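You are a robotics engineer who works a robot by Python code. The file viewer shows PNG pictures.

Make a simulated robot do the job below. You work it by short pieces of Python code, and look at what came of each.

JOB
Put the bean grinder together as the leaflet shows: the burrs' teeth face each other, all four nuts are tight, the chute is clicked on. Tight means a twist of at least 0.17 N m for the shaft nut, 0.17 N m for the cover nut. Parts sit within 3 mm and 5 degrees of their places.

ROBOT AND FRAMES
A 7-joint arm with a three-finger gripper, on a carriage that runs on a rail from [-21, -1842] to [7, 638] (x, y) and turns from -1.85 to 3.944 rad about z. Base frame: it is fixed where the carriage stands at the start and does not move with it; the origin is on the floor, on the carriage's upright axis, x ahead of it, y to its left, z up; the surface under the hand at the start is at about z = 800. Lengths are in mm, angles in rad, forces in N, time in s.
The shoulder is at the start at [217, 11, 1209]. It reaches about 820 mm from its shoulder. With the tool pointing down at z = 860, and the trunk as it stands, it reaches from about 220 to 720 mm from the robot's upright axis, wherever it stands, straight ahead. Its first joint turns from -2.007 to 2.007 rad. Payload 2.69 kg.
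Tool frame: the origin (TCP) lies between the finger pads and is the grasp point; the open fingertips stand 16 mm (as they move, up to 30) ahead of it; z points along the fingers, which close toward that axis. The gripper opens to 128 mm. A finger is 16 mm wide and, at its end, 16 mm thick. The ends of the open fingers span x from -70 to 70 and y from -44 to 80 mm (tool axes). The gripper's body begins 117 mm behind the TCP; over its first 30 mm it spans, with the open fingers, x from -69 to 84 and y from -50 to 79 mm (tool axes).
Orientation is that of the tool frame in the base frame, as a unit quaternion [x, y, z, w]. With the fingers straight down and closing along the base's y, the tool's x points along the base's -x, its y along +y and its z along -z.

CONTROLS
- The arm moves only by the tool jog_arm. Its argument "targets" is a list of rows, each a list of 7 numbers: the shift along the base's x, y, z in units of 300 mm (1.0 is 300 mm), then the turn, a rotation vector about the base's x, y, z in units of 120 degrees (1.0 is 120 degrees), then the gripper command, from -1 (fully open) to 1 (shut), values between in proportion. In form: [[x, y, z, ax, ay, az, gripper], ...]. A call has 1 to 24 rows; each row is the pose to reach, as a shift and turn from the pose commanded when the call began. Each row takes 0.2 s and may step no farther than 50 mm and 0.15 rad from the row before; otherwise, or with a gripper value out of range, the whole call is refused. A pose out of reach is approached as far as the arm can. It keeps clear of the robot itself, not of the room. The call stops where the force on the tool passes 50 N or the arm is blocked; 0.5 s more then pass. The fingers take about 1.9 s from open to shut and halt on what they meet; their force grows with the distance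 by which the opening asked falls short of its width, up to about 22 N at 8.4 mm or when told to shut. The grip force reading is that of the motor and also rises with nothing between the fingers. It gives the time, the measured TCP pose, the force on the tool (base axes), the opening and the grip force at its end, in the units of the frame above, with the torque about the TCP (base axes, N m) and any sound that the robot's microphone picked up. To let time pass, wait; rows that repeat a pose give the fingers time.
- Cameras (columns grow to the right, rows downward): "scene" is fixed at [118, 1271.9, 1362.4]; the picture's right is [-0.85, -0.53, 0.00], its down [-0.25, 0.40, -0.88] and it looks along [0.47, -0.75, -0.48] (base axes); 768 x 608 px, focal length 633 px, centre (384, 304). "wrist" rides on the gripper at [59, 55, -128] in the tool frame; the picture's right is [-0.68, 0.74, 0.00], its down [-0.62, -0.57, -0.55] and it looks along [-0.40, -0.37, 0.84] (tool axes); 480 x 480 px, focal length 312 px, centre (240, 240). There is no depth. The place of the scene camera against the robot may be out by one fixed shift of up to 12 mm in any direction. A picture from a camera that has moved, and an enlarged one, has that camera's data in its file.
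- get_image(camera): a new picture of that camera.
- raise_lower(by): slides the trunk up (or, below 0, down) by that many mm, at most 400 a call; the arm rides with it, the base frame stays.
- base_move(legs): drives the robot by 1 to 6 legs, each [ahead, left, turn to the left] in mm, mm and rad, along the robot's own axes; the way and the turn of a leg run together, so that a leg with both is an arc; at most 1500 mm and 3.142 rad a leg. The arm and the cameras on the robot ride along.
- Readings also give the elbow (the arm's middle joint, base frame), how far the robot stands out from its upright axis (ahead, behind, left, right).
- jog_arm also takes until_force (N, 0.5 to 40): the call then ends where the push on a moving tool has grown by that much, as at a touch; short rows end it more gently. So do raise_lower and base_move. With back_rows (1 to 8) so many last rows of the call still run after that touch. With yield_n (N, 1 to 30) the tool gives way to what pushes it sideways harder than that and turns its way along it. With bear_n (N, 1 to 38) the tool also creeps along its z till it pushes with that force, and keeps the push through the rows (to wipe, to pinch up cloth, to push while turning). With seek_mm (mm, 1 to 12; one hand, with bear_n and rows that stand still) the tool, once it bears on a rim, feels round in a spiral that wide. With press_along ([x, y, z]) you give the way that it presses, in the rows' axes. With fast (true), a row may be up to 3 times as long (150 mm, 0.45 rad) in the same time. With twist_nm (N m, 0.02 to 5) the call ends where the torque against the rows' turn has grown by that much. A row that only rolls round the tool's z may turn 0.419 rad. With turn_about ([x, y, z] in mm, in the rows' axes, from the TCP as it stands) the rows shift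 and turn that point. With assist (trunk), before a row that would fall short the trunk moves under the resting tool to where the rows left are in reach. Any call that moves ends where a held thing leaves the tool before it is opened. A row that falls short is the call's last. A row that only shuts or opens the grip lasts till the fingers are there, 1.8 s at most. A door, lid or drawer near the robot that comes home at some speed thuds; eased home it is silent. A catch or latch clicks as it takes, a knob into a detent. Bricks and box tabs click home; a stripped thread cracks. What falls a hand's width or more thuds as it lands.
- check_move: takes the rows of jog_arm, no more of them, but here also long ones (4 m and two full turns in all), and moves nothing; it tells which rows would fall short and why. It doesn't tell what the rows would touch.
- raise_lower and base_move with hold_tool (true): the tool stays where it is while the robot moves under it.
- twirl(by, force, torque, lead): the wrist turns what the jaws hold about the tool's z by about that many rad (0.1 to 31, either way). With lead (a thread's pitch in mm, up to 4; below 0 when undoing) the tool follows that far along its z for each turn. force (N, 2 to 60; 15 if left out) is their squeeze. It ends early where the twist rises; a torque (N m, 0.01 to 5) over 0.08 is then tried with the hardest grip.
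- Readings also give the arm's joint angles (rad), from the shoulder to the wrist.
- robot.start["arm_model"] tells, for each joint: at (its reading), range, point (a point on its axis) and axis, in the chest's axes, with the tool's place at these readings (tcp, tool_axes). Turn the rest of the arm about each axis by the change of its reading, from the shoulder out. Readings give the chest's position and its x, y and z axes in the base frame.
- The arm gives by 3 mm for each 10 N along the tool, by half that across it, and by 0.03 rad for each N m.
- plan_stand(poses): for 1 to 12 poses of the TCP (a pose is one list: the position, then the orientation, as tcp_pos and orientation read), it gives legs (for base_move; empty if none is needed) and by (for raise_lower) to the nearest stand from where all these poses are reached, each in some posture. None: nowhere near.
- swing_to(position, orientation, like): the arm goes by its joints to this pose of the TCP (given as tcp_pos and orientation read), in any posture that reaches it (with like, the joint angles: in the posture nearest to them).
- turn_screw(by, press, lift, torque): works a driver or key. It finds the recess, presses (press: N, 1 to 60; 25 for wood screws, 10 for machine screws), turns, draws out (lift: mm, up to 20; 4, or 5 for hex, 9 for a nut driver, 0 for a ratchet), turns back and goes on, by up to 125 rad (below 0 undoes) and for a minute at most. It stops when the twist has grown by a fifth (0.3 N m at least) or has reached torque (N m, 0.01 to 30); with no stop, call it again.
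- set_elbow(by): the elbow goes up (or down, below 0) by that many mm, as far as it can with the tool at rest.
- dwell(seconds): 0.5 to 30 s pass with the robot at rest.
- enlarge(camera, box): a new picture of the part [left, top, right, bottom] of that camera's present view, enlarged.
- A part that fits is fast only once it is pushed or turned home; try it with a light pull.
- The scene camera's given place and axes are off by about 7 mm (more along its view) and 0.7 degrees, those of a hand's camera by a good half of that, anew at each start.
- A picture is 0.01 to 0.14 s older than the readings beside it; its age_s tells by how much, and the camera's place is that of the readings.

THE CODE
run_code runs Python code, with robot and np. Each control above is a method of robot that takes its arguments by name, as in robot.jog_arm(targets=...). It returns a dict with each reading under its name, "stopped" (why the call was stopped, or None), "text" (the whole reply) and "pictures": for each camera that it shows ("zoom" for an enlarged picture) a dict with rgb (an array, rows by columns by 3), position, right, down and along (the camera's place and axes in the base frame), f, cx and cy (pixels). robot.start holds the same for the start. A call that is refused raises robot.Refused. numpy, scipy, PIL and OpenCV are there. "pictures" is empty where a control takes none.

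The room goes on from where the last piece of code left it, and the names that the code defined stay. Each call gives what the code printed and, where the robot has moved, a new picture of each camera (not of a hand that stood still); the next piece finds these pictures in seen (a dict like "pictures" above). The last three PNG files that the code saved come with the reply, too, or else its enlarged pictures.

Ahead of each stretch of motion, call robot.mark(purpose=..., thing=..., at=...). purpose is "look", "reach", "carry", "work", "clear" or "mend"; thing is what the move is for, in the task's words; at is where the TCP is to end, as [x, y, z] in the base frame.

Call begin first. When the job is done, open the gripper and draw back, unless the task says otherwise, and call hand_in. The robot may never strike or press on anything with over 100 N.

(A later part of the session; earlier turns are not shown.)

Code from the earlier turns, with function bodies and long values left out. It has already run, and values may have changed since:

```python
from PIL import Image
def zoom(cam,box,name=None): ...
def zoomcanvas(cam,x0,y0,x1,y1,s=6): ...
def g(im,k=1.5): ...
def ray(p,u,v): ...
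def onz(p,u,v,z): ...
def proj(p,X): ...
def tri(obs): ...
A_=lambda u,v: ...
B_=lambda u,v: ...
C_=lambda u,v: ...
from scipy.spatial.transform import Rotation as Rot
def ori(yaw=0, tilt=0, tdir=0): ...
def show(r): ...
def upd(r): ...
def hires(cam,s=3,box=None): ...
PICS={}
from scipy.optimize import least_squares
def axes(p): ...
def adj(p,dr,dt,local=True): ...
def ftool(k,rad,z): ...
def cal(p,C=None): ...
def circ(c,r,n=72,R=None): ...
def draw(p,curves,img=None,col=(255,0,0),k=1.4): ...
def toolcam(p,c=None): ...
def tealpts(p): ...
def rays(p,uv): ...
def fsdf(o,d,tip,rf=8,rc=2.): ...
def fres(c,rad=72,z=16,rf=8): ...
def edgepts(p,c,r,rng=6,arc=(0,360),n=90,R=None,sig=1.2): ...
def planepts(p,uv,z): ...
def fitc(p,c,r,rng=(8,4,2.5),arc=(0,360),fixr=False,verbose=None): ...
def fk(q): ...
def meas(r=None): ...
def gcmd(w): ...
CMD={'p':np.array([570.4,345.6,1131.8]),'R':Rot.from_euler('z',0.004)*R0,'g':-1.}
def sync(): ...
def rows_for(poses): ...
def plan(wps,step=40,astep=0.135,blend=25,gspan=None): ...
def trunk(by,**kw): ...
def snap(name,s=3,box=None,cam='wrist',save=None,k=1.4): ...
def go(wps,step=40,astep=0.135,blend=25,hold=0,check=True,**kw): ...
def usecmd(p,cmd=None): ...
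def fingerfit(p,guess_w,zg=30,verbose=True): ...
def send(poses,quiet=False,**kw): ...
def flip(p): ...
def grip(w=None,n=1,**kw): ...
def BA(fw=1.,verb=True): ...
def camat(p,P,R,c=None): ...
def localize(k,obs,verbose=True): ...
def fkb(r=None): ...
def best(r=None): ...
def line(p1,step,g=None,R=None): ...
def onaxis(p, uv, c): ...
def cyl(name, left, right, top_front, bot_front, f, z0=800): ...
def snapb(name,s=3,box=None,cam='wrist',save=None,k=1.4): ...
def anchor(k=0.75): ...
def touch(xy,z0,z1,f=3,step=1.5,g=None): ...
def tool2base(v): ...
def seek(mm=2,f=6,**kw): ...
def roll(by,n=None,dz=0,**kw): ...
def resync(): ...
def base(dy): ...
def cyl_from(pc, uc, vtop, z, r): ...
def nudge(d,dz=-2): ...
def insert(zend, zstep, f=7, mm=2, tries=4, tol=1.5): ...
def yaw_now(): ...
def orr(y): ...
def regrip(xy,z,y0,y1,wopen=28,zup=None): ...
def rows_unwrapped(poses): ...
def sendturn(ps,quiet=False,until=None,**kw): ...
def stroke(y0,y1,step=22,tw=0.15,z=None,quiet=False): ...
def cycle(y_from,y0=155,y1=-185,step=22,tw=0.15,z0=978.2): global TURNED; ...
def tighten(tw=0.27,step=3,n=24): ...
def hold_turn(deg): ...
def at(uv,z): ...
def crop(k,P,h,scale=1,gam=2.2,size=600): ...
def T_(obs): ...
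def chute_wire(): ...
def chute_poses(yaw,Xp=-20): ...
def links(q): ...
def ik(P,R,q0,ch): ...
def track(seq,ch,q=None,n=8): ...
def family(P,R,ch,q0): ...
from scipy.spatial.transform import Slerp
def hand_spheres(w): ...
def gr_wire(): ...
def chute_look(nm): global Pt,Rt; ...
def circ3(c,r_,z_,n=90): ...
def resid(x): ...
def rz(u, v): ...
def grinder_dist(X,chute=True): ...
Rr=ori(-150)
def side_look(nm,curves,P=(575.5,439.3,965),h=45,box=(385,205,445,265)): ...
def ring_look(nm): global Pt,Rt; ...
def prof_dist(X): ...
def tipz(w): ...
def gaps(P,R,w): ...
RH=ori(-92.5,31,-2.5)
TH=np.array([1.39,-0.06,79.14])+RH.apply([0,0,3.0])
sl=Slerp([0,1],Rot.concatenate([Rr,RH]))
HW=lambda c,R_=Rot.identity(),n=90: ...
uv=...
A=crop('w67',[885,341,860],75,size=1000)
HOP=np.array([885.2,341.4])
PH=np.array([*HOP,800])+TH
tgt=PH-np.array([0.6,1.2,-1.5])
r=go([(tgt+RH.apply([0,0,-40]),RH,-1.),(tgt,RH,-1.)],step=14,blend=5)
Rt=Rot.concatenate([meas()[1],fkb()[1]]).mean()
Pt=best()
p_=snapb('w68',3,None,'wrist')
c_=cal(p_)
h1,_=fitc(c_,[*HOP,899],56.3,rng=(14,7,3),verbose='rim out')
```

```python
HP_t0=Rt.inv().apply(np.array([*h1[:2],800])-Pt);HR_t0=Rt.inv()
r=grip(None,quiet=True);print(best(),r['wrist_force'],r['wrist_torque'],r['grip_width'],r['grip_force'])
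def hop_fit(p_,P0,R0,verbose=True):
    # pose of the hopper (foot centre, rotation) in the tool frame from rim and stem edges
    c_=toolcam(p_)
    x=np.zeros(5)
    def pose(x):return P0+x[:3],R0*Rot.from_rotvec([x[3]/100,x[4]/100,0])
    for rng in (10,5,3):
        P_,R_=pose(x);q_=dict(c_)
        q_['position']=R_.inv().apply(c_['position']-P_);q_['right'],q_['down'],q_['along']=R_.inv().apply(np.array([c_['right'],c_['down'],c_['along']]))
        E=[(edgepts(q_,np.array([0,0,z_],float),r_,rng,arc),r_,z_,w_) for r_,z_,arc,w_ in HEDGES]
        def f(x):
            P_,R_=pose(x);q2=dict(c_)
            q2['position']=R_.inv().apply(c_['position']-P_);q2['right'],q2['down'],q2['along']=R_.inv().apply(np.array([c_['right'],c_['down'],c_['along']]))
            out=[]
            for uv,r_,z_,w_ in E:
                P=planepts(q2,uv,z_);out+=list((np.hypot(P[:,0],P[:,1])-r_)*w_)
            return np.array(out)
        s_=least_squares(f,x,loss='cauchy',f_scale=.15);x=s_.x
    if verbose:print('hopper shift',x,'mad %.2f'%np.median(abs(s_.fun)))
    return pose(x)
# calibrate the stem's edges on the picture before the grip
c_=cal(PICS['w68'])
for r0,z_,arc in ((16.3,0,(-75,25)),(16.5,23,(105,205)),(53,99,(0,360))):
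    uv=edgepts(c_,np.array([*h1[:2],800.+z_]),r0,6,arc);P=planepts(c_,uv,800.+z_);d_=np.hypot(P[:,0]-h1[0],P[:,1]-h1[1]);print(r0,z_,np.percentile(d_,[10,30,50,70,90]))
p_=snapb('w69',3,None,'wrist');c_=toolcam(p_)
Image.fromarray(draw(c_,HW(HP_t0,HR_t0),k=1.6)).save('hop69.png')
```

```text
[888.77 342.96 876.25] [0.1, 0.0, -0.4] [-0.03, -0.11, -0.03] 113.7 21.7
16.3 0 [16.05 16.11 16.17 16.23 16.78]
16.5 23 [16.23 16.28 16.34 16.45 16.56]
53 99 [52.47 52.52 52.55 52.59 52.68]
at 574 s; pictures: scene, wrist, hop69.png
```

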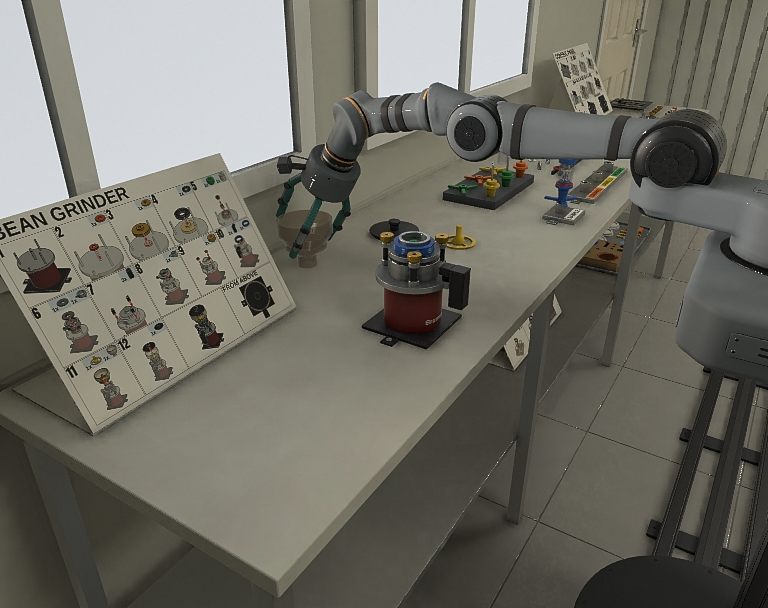

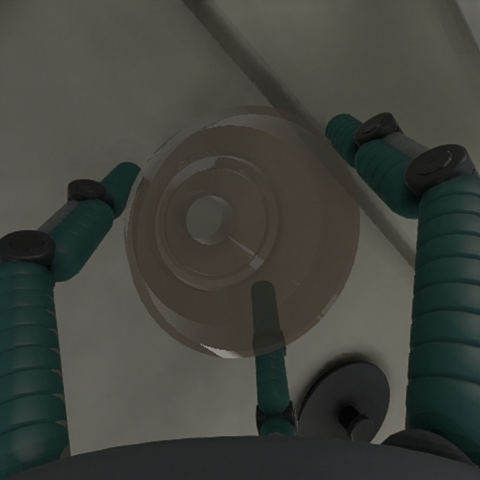

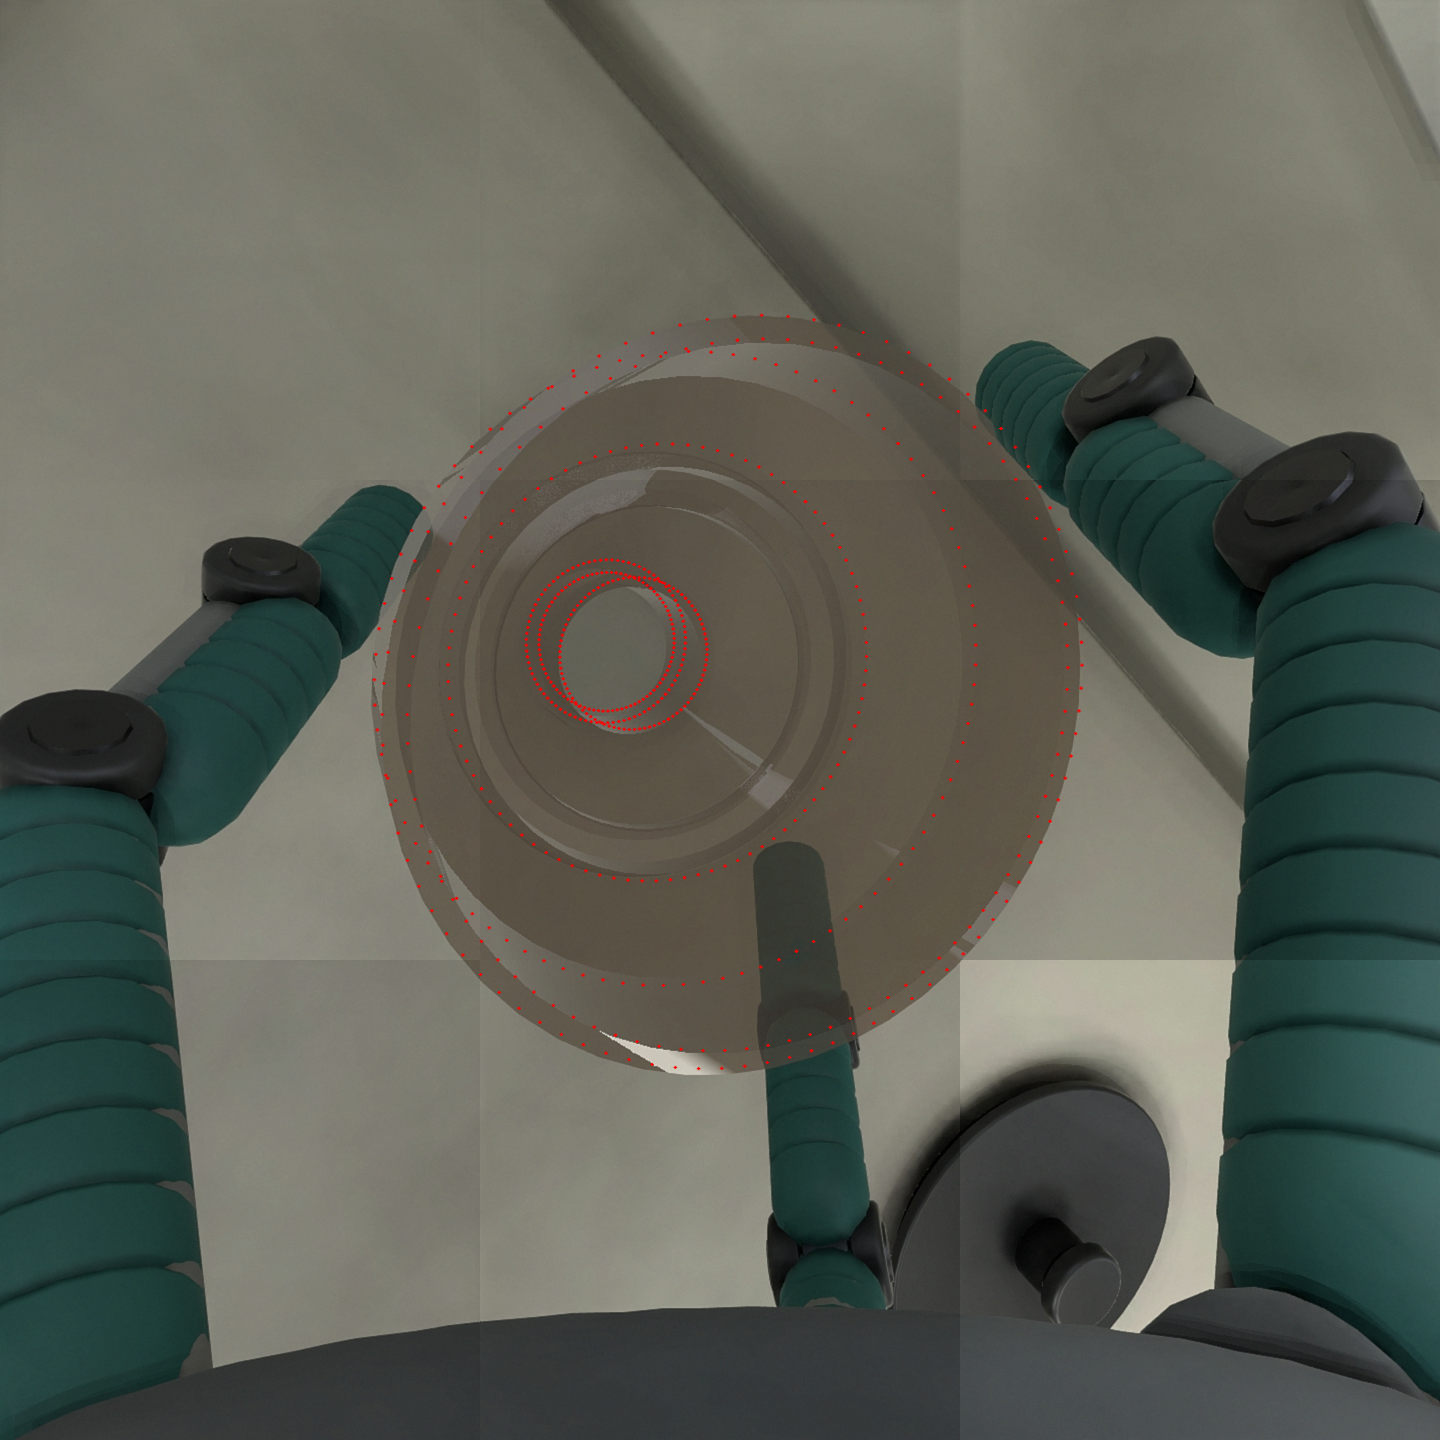

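```python
HEDGES=[(56.0,99,(0,360),1.),(52.55,99,(0,360),1.),(16.17,0,(-75,25),1.),(16.34,23,(105,205),1.)]
hop_fit(PICS['w68'],HP_t0,HR_t0)
HP_t,HR_t=hop_fit(PICS['w69'],HP_t0,HR_t0)
robot.mark(purpose='carry',thing='hopper',at=[578,439,1018])
r=send(line(CMD['p']+[-10,1,20],7),quiet=True);print(best(),r['wrist_force'],r['wrist_torque'],r['grip_width'],r['stopped'])
p_=snapb('w70',3,None,'wrist');c_=toolcam(p_)
HP_t,HR_t=hop_fit(p_,HP_t0,HR_t0)
Image.fromarray(draw(c_,HW(HP_t,HR_t),k=1.6)).save('hop70.png')
```

```text
hopper shift [-0.12 -0.1  -0.04 -0.11  0.18] mad 0.05
hopper shift [-0.12 -1.59 -1.59 -0.08  2.05] mad 0.05
[877.5  343.32 895.17] [0.8, 0.1, -0.4] [-0.01, -0.05, 0.0] 114.0 None
hopper shift [-0.1  -3.05 -3.71 -0.16  4.32] mad 0.04
at 575 s; pictures: scene, wrist, hop70.png
```

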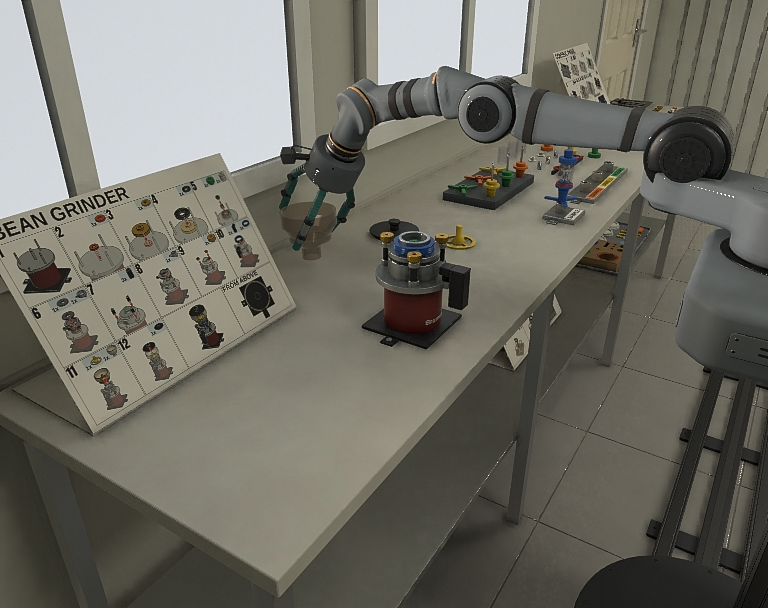

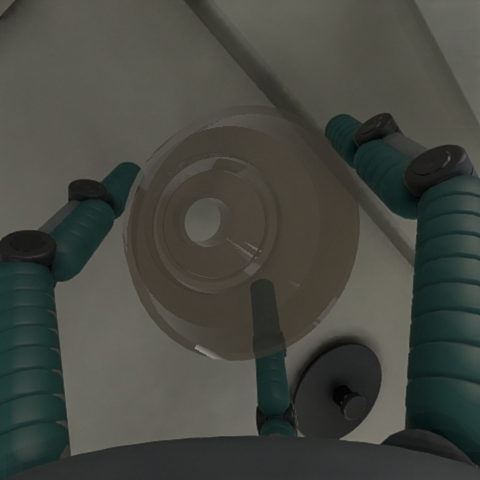

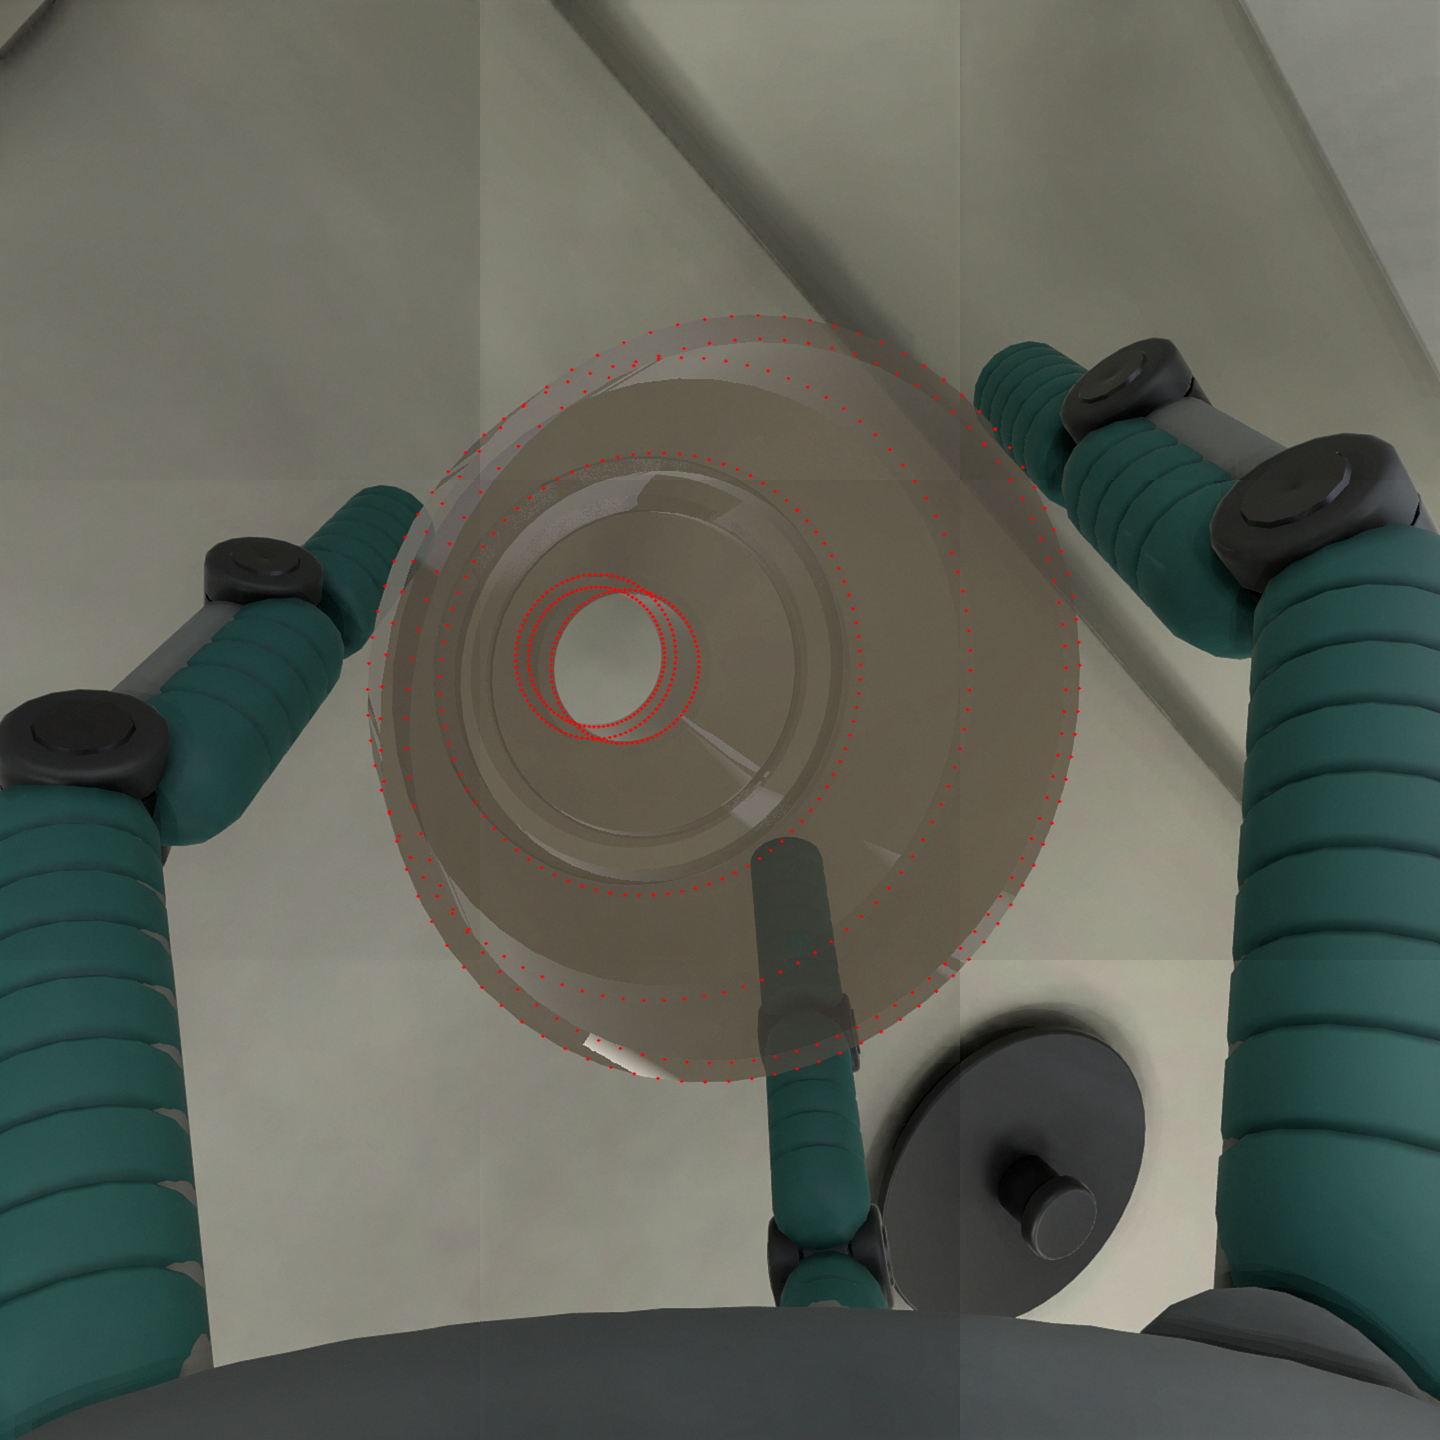

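```python
p_=snapb('w70b',3,None,'wrist');hop_fit(p_,HP_t0,HR_t0)
r=upd(robot.dwell(seconds=1.0));print(r['clock'],r['grip_width'])
p_=snapb('w71',3,None,'wrist');c_=toolcam(p_)
HP_t,HR_t=hop_fit(p_,HP_t,HR_t)
print('total',(HR_t0.inv()*HR_t).as_rotvec(degrees=True),HP_t-HP_t0)
snapb('s71',6,(265,150,365,280),'scene');A=crop('s71',[880,343,890],95,size=1000)
Image.fromarray(g(A['rgb'],1.6)).save('s71.png')
```

```text
hopper shift [-0.09 -3.04 -3.7  -0.14  4.3 ] mad 0.04
576.0 114.0
hopper shift [-0.03 -0.    0.02 -0.04 -0.  ] mad 0.05
total [-0.11  2.48  0.  ] [-0.13 -3.05 -3.7 ]
at 576 s; pictures: scene, wrist, s71.png
```

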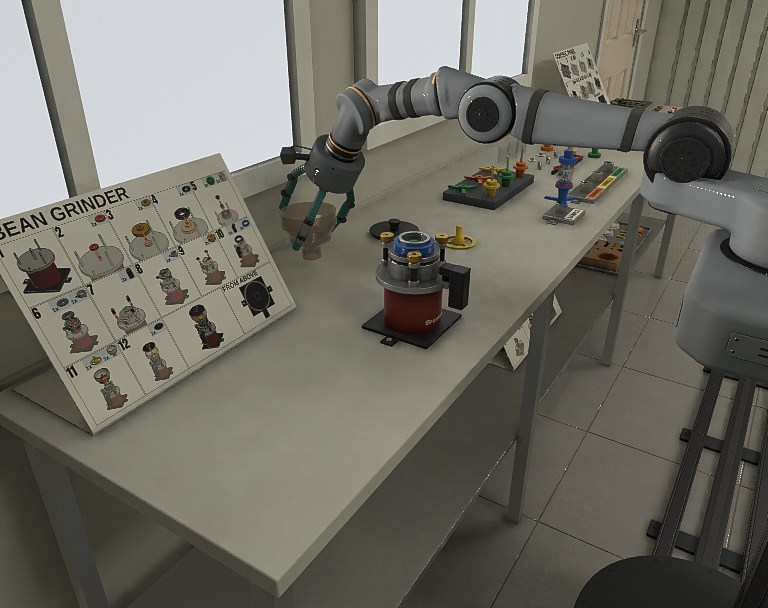

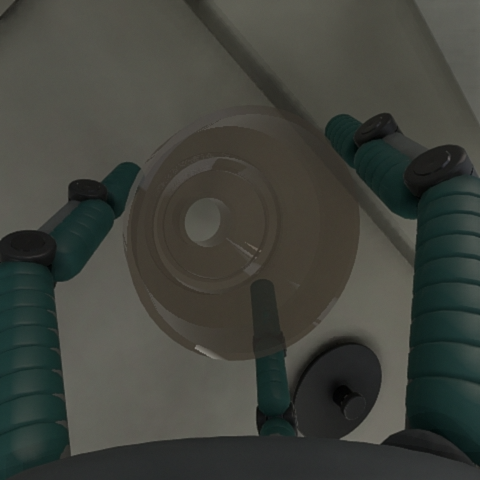

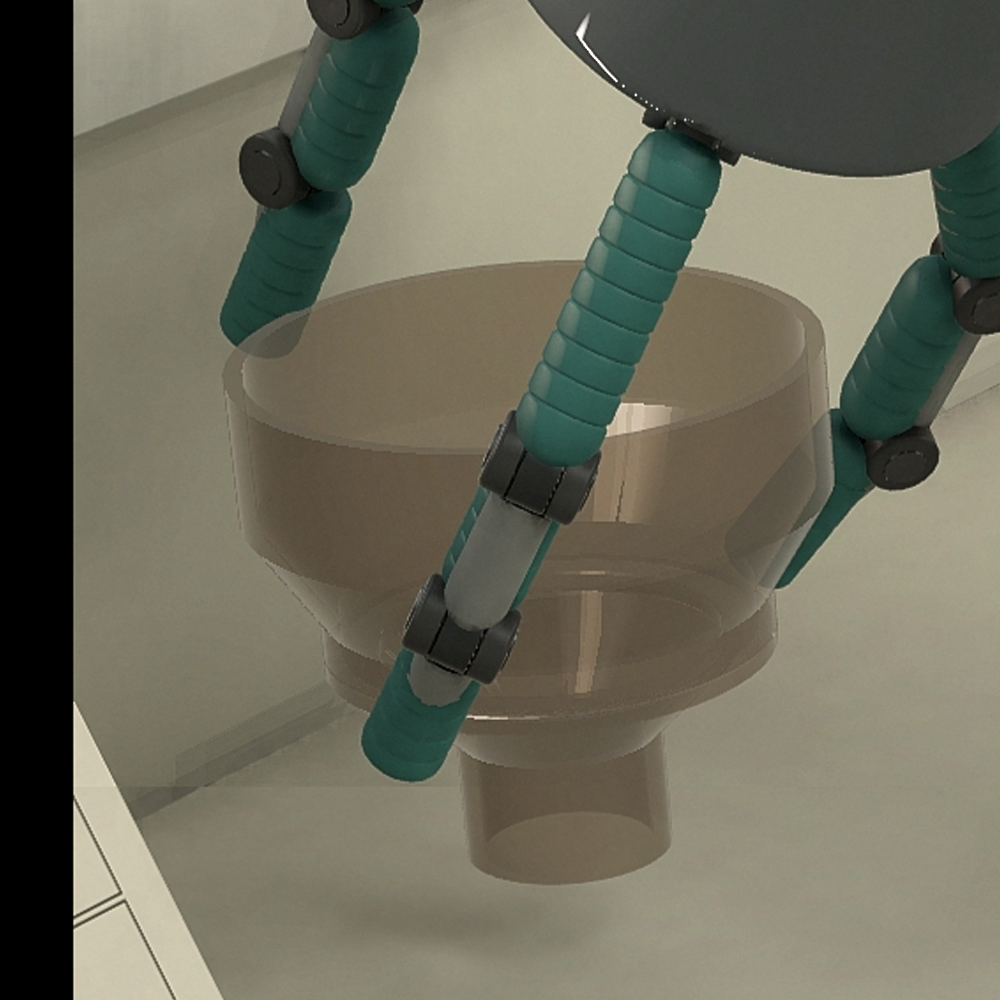

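```python
RH2=Rot.from_rotvec(np.radians([-0.3,-0.35,0]))*HR_t.inv()
off=-HR_t.inv().apply(HP_t);print(off)
F=lambda x,y,z:np.array([x,y,z])+off
r=go([(F(830,350,880),RH2,None),(F(720,392,985),RH2,None),(F(585,436,988),RH2,None),(F(575.5,439.0,970),RH2,None)],step=32,blend=18)
def hop_look(nm):
    global Rt,Pt,HP_t,HR_t
    Rt=Rot.concatenate([meas()[1],fkb()[1]]).mean();Pt=best()
    p_=snapb('w'+nm,4,(120,90,360,390),'wrist');c_=cal(p_)
    HP_t,HR_t=hop_fit(p_,HP_t,HR_t)
    ft=Pt+Rt.apply(HP_t);Rh=Rt*HR_t;print('foot',ft,'axis lean deg',np.degrees(Rh.apply([0,0,1])[:2]))
    A=crop('w'+nm,[575.5,439.3,962],38,size=900)
    cur=[circ3((575.5,439.3),20.65,961),circ3((575.5,439.3),25.8,961),circ3((575.5,439.3),4.4,952.5,30)]
    snapb('s'+nm,6,(375,195,455,275),'scene');B=crop('s'+nm,[575.5,439.3,970],45,size=900)
    Image.fromarray(np.hstack([draw(A,cur,k=1.8),draw(B,[ft+Rh.apply(circ3((0,0),20,0)),ft+Rh.apply(circ3((0,0),20,23)),cur[0],cur[1]],k=1.5)])).save('hop%s.png'%nm)
    return ft,Rh
ft,Rh=hop_look('72')
Image.open('hop72.png').save('hop72b.png')
```

```text
[ 3.96  0.23 74.63]
t 579.0 tcp [578.7, 444.5, 1043.1] q [0.701, 0.655, 0.197, 0.202] F [-0.6, 0.0, -1.6] T [0.02, 0.01, 0.0] w 112.1 gf 18.6 stop None
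    joint angles: [1.559, -2.117, 0.637, 1.346, -0.714, 0.859, 2.279] | joints allow a turn about the tool's z of: [0.873, -5.585] | best [ 579.79  441.46 1042.66] cmd [ 579.46  439.23 1044.63]
hopper shift [-1.99 -0.95  0.6  -2.58  0.97] mad 0.12
foot [574.92 439.41 967.01] axis lean deg [0.81 1.41]
at 579 s; pictures: scene, wrist, hop72.png, hop72b.png
```

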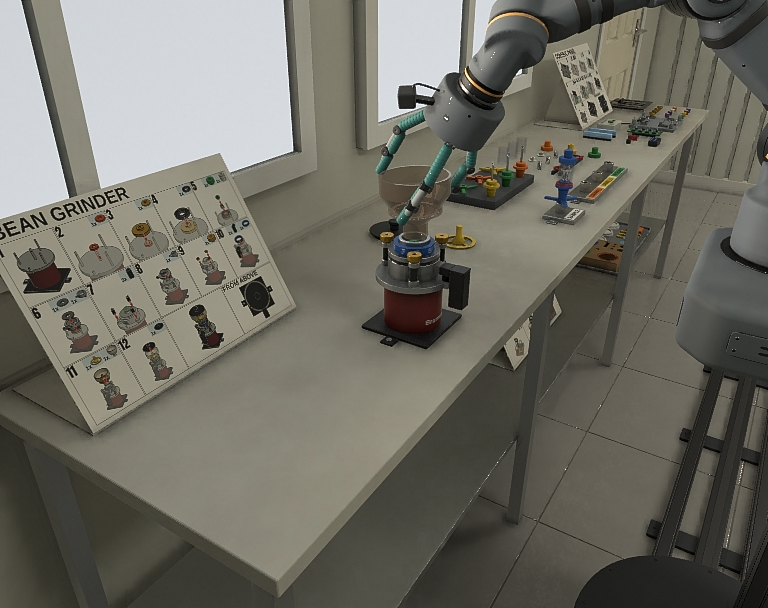

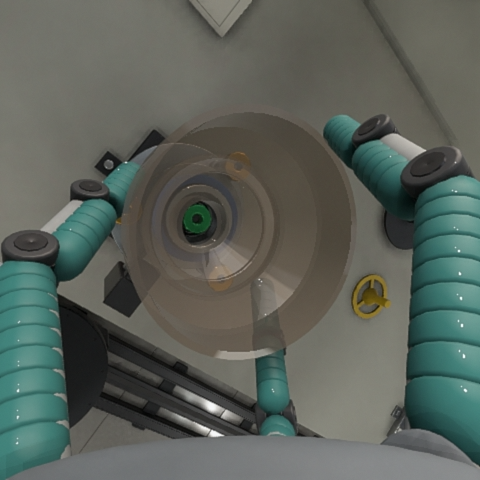

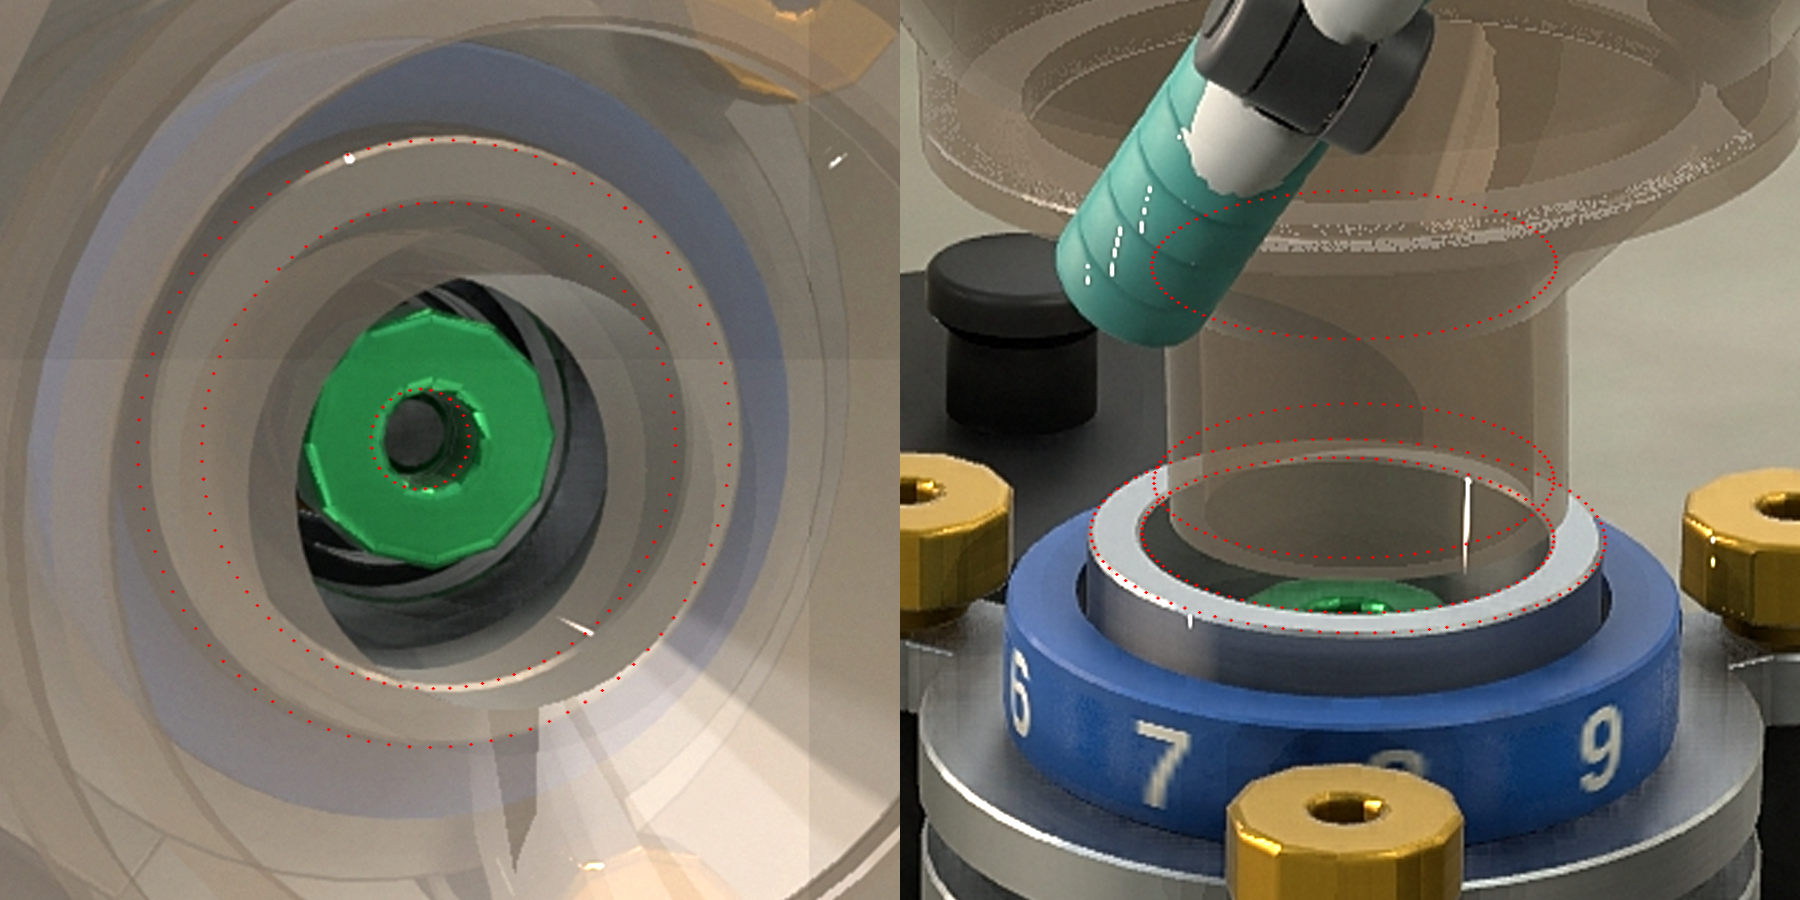

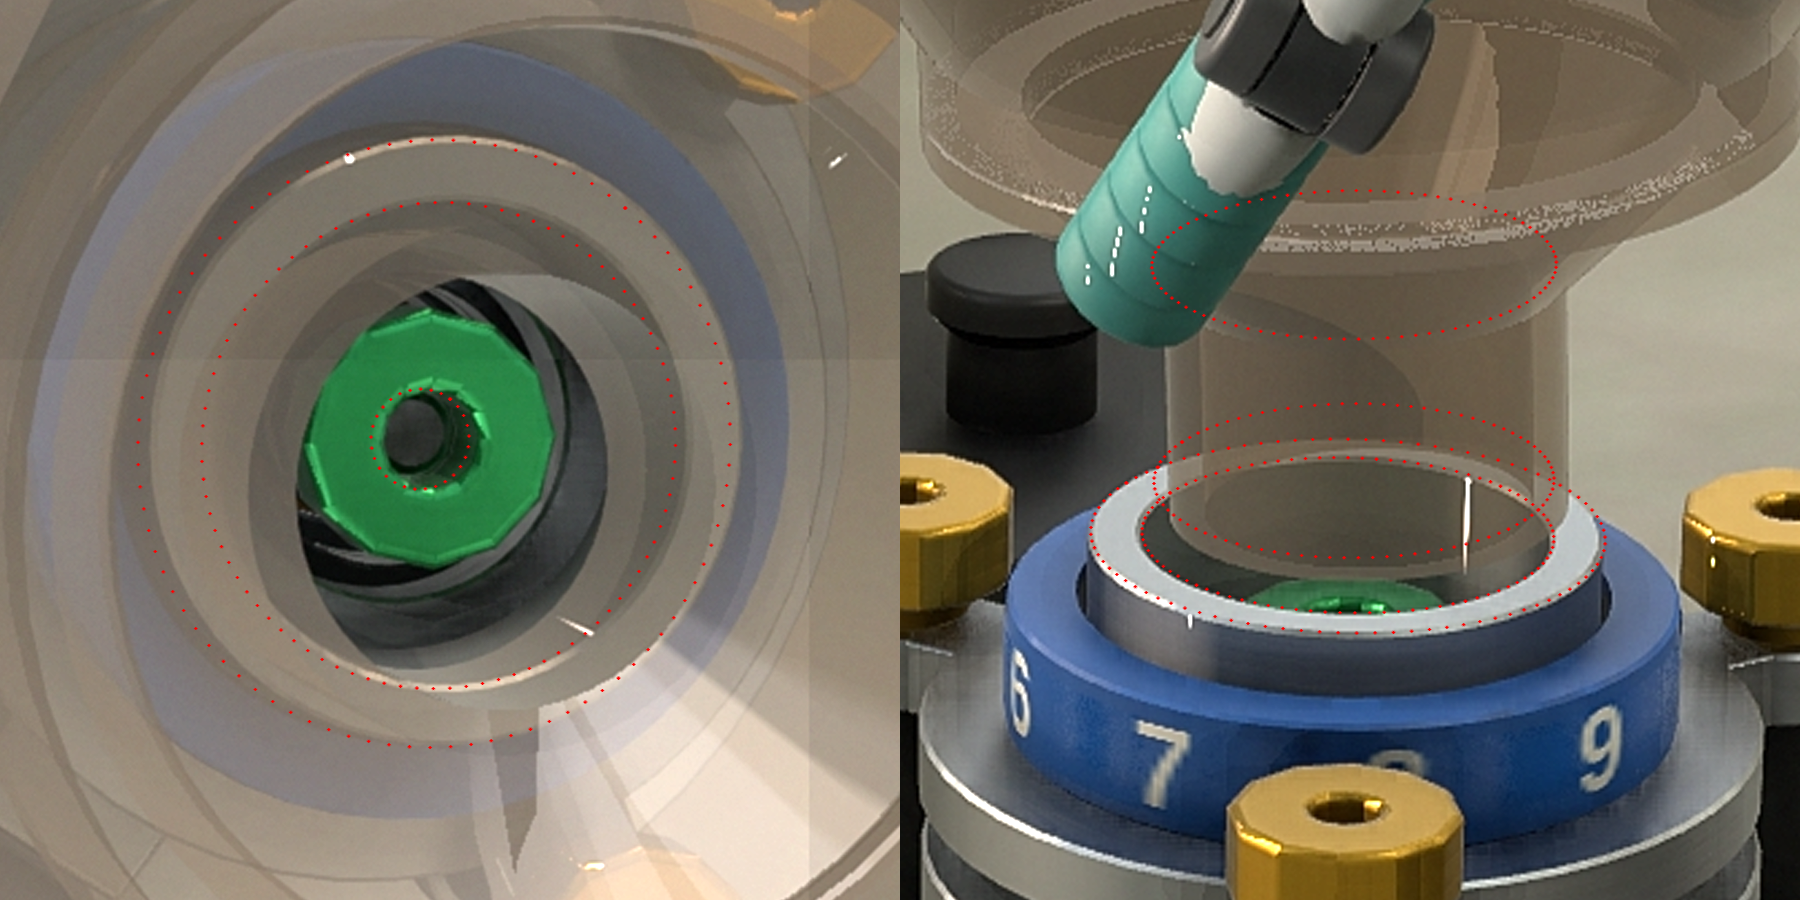

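```python
p_=snapb('w73',4,(120,90,360,390),'wrist')
HP_t,HR_t=hop_fit(p_,HP_t,HR_t);HP_t,HR_t=hop_fit(p_,HP_t,HR_t)
ft=Pt+Rt.apply(HP_t);Rh=Rt*HR_t;print('foot',ft,'axis lean deg',np.degrees(Rh.apply([0,0,1])[:2]))
c_=cal(p_)
HW2=lambda c,R_,n=90:[np.array(c)+R_.apply(circ3((0,0),r_,z_,n)) for r_,z_ in [(16.17,0),(16.34,23),(56,99),(52.55,99)]]
Image.fromarray(draw(c_,HW2(ft,Rh),k=1.7)).save('w73.png')
snapb('s73',6,(365,140,485,260),'scene');B=crop('s73',[575.5,439.3,1015],80,size=1100)
Image.fromarray(draw(B,HW(ft,Rh),k=1.5)).save('s73.png')
print(gaps(Rh.inv().apply(Pt-ft),Rh.inv()*Rt,112.1))
```

```text
hopper shift [-0.3  -0.47  1.23 -1.22  0.03] mad 0.14
hopper shift [ 0.01 -0.   -0.   -0.07  0.02] mad 0.13
foot [575.17 439.11 965.73] axis lean deg [0.85 2.14]
[[   0.15   10.     -4.43  103.48]
 [  -0.42   33.5  -121.66   67.41]
 [  -1.77   28.25  113.24   68.39]]
at 579 s; pictures: w73.png, s73.png
```

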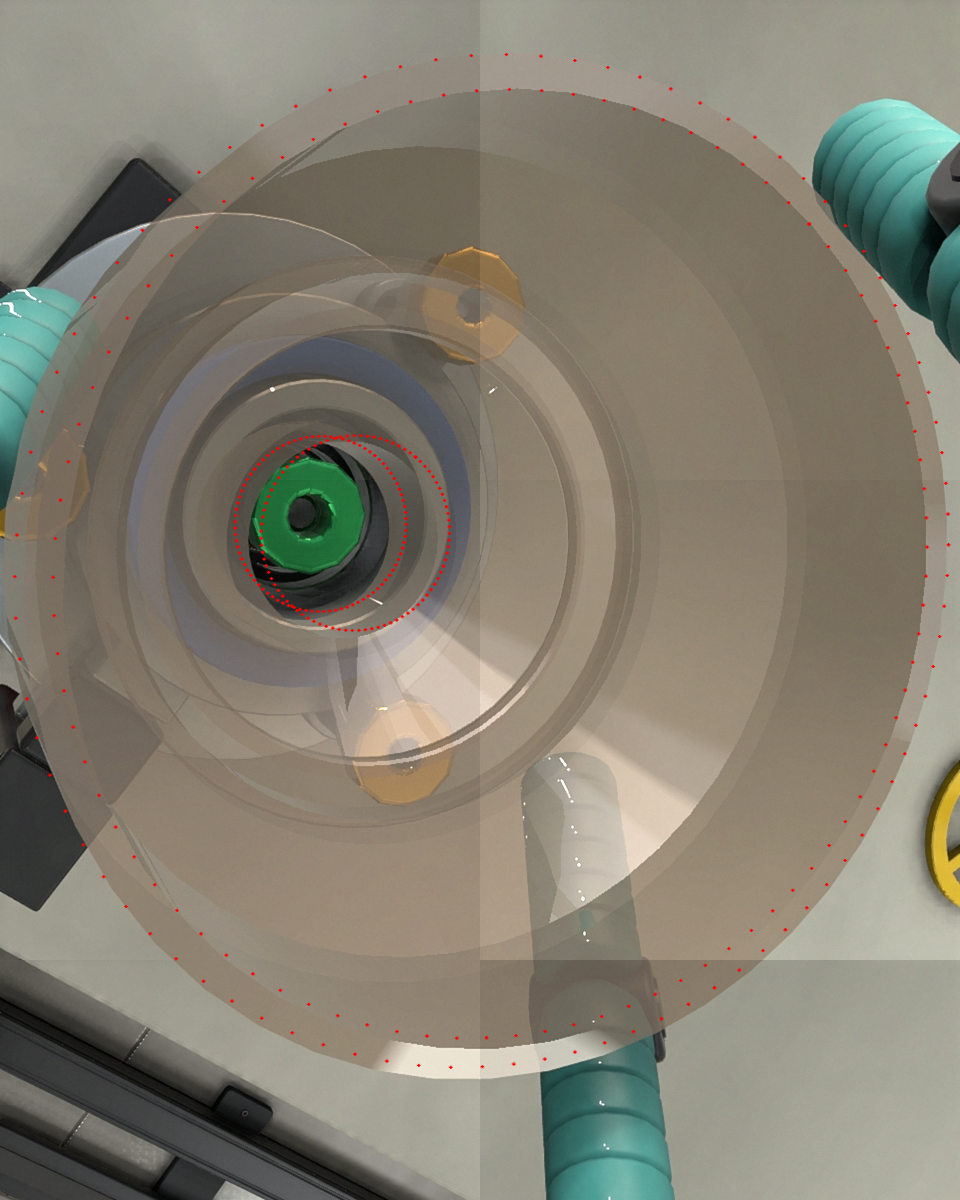

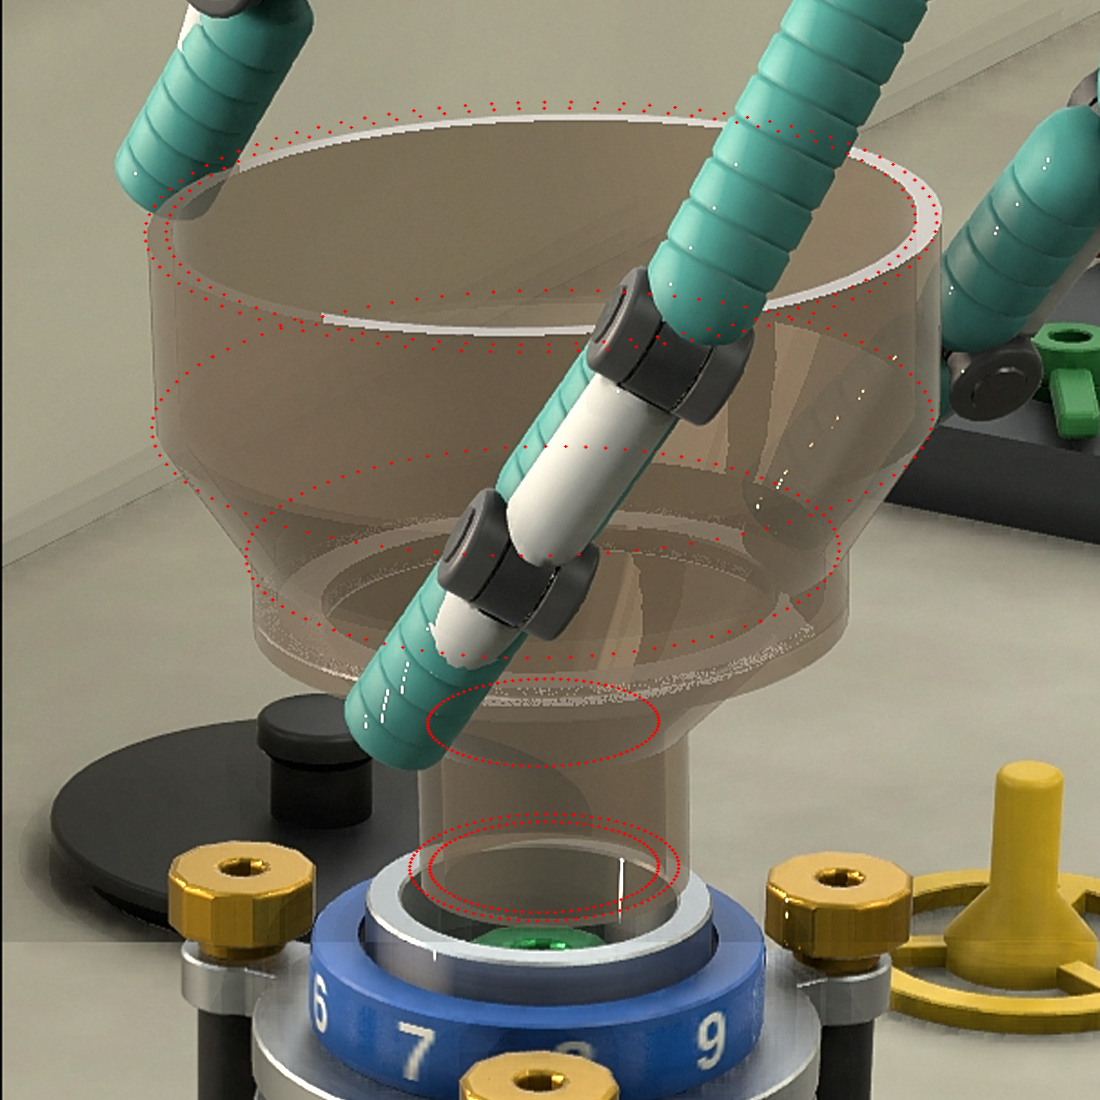

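```python
cw=cal(PICS['w73']);A=crop('w73',[575.5,439.3,962],38,size=900)
nk,_=fitc(cw,[575.9,438.6,961],25.8,rng=(6,4,3),verbose='neck out',fixr=True)
gk,_=fitc(cw,[575.9,438.6,952.5],4.3,rng=(6,4,3),verbose='green')
dW=np.array([nk[0]-575.5,nk[1]-439.3,0])
def tofr(c_,P_,R_):
    q2=dict(c_);q2['position']=R_.inv().apply(c_['position']-P_);q2['right'],q2['down'],q2['along']=R_.inv().apply(np.array([c_['right'],c_['down'],c_['along']]));return q2
OB=[(cw,1,56,99,[(510,53),(945,540),(465,1079),(700,103),(880,310),(880,830),(700,1000),(280,1035),(130,905)],1),
(cw,1,52.55,99,[(510,89),(926,540),(470,1049)],1),
(A,1,16.17,0,[(607,480),(590,390),(530,312),(465,279),(580,570),(510,635),(420,668)],1),
(A,1,16.34,23,[(297,490),(315,400),(370,328),(430,288),(310,580),(345,645)],1),
(B,0,56,99,[(150,228),(941,210)],1),(B,0,56,99,[(560,113),(520,336)],.3),
(B,0,19.75,0,[(420,880),(690,880)],1),(B,0,19.75,0,[(555,932)],.3)]
def f(x):
    out=[]
    for c_,isw,r_,z_,uv,w_ in OB:
        q2=tofr(c_,x[:3]+isw*(dW+x[5]*np.array([0.12,0.25,0.96])),Rot.from_rotvec([x[3]/100,x[4]/100,0]));P=planepts(q2,np.array(uv,float),z_);out+=list((np.hypot(P[:,0],P[:,1])-r_)*w_)
    return np.r_[out,x[5]*.3]
s_=least_squares(f,[575,439,965,0,0,0],loss='soft_l1',f_scale=.3);print(s_.x,np.round(s_.fun,1))
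ft=s_.x[:3];Rh=Rot.from_rotvec([s_.x[3]/100,s_.x[4]/100,0]);print('foot',ft,'lean',np.degrees(Rh.apply([0,0,1])[:2]))
ftw=ft+dW+s_.x[5]*np.array([0.12,0.25,0.96])
HP_t=Rt.inv().apply(ftw-Pt);HR_t=Rt.inv()*Rh
Image.fromarray(draw(cw,HW2(ftw,Rh),k=1.7)).save('w73b.png')
Image.fromarray(draw(B,HW(ft,Rh),k=1.5)).save('s73b.png')
print(gaps(Rh.inv().apply(Pt-ftw),Rh.inv()*Rt,112.1))
```

```text
neck out [576.34 438.66 961.  ] dia 51.60 n 85 mad 0.05
green [576.17 438.34 952.5 ] dia 8.85 n 89 mad 0.10
[571.27 441.88 966.18  -0.99   4.62   0.85] [ 0.1  0.1  0.3 -0.  -1.8  2.  -0.6 -0.  -0.5 -0.   0.3  0.2 -0.  -0.1 -0.   0.1 -0.1 -0.5  0.1 -0.2 -0.  -0.2 -0.1  0.1  0.5  0.1 -0.1  0.2  0.2
  0.7  0.   1.   0.3]
foot [571.27 441.88 966.18] lean [2.65 0.57]
[[   0.39    9.5    -4.62  103.93]
 [  -0.22   34.5  -121.88   67.41]
 [  -1.51   32.25  113.9    68.11]]
at 579 s; pictures: w73b.png, s73b.png
```

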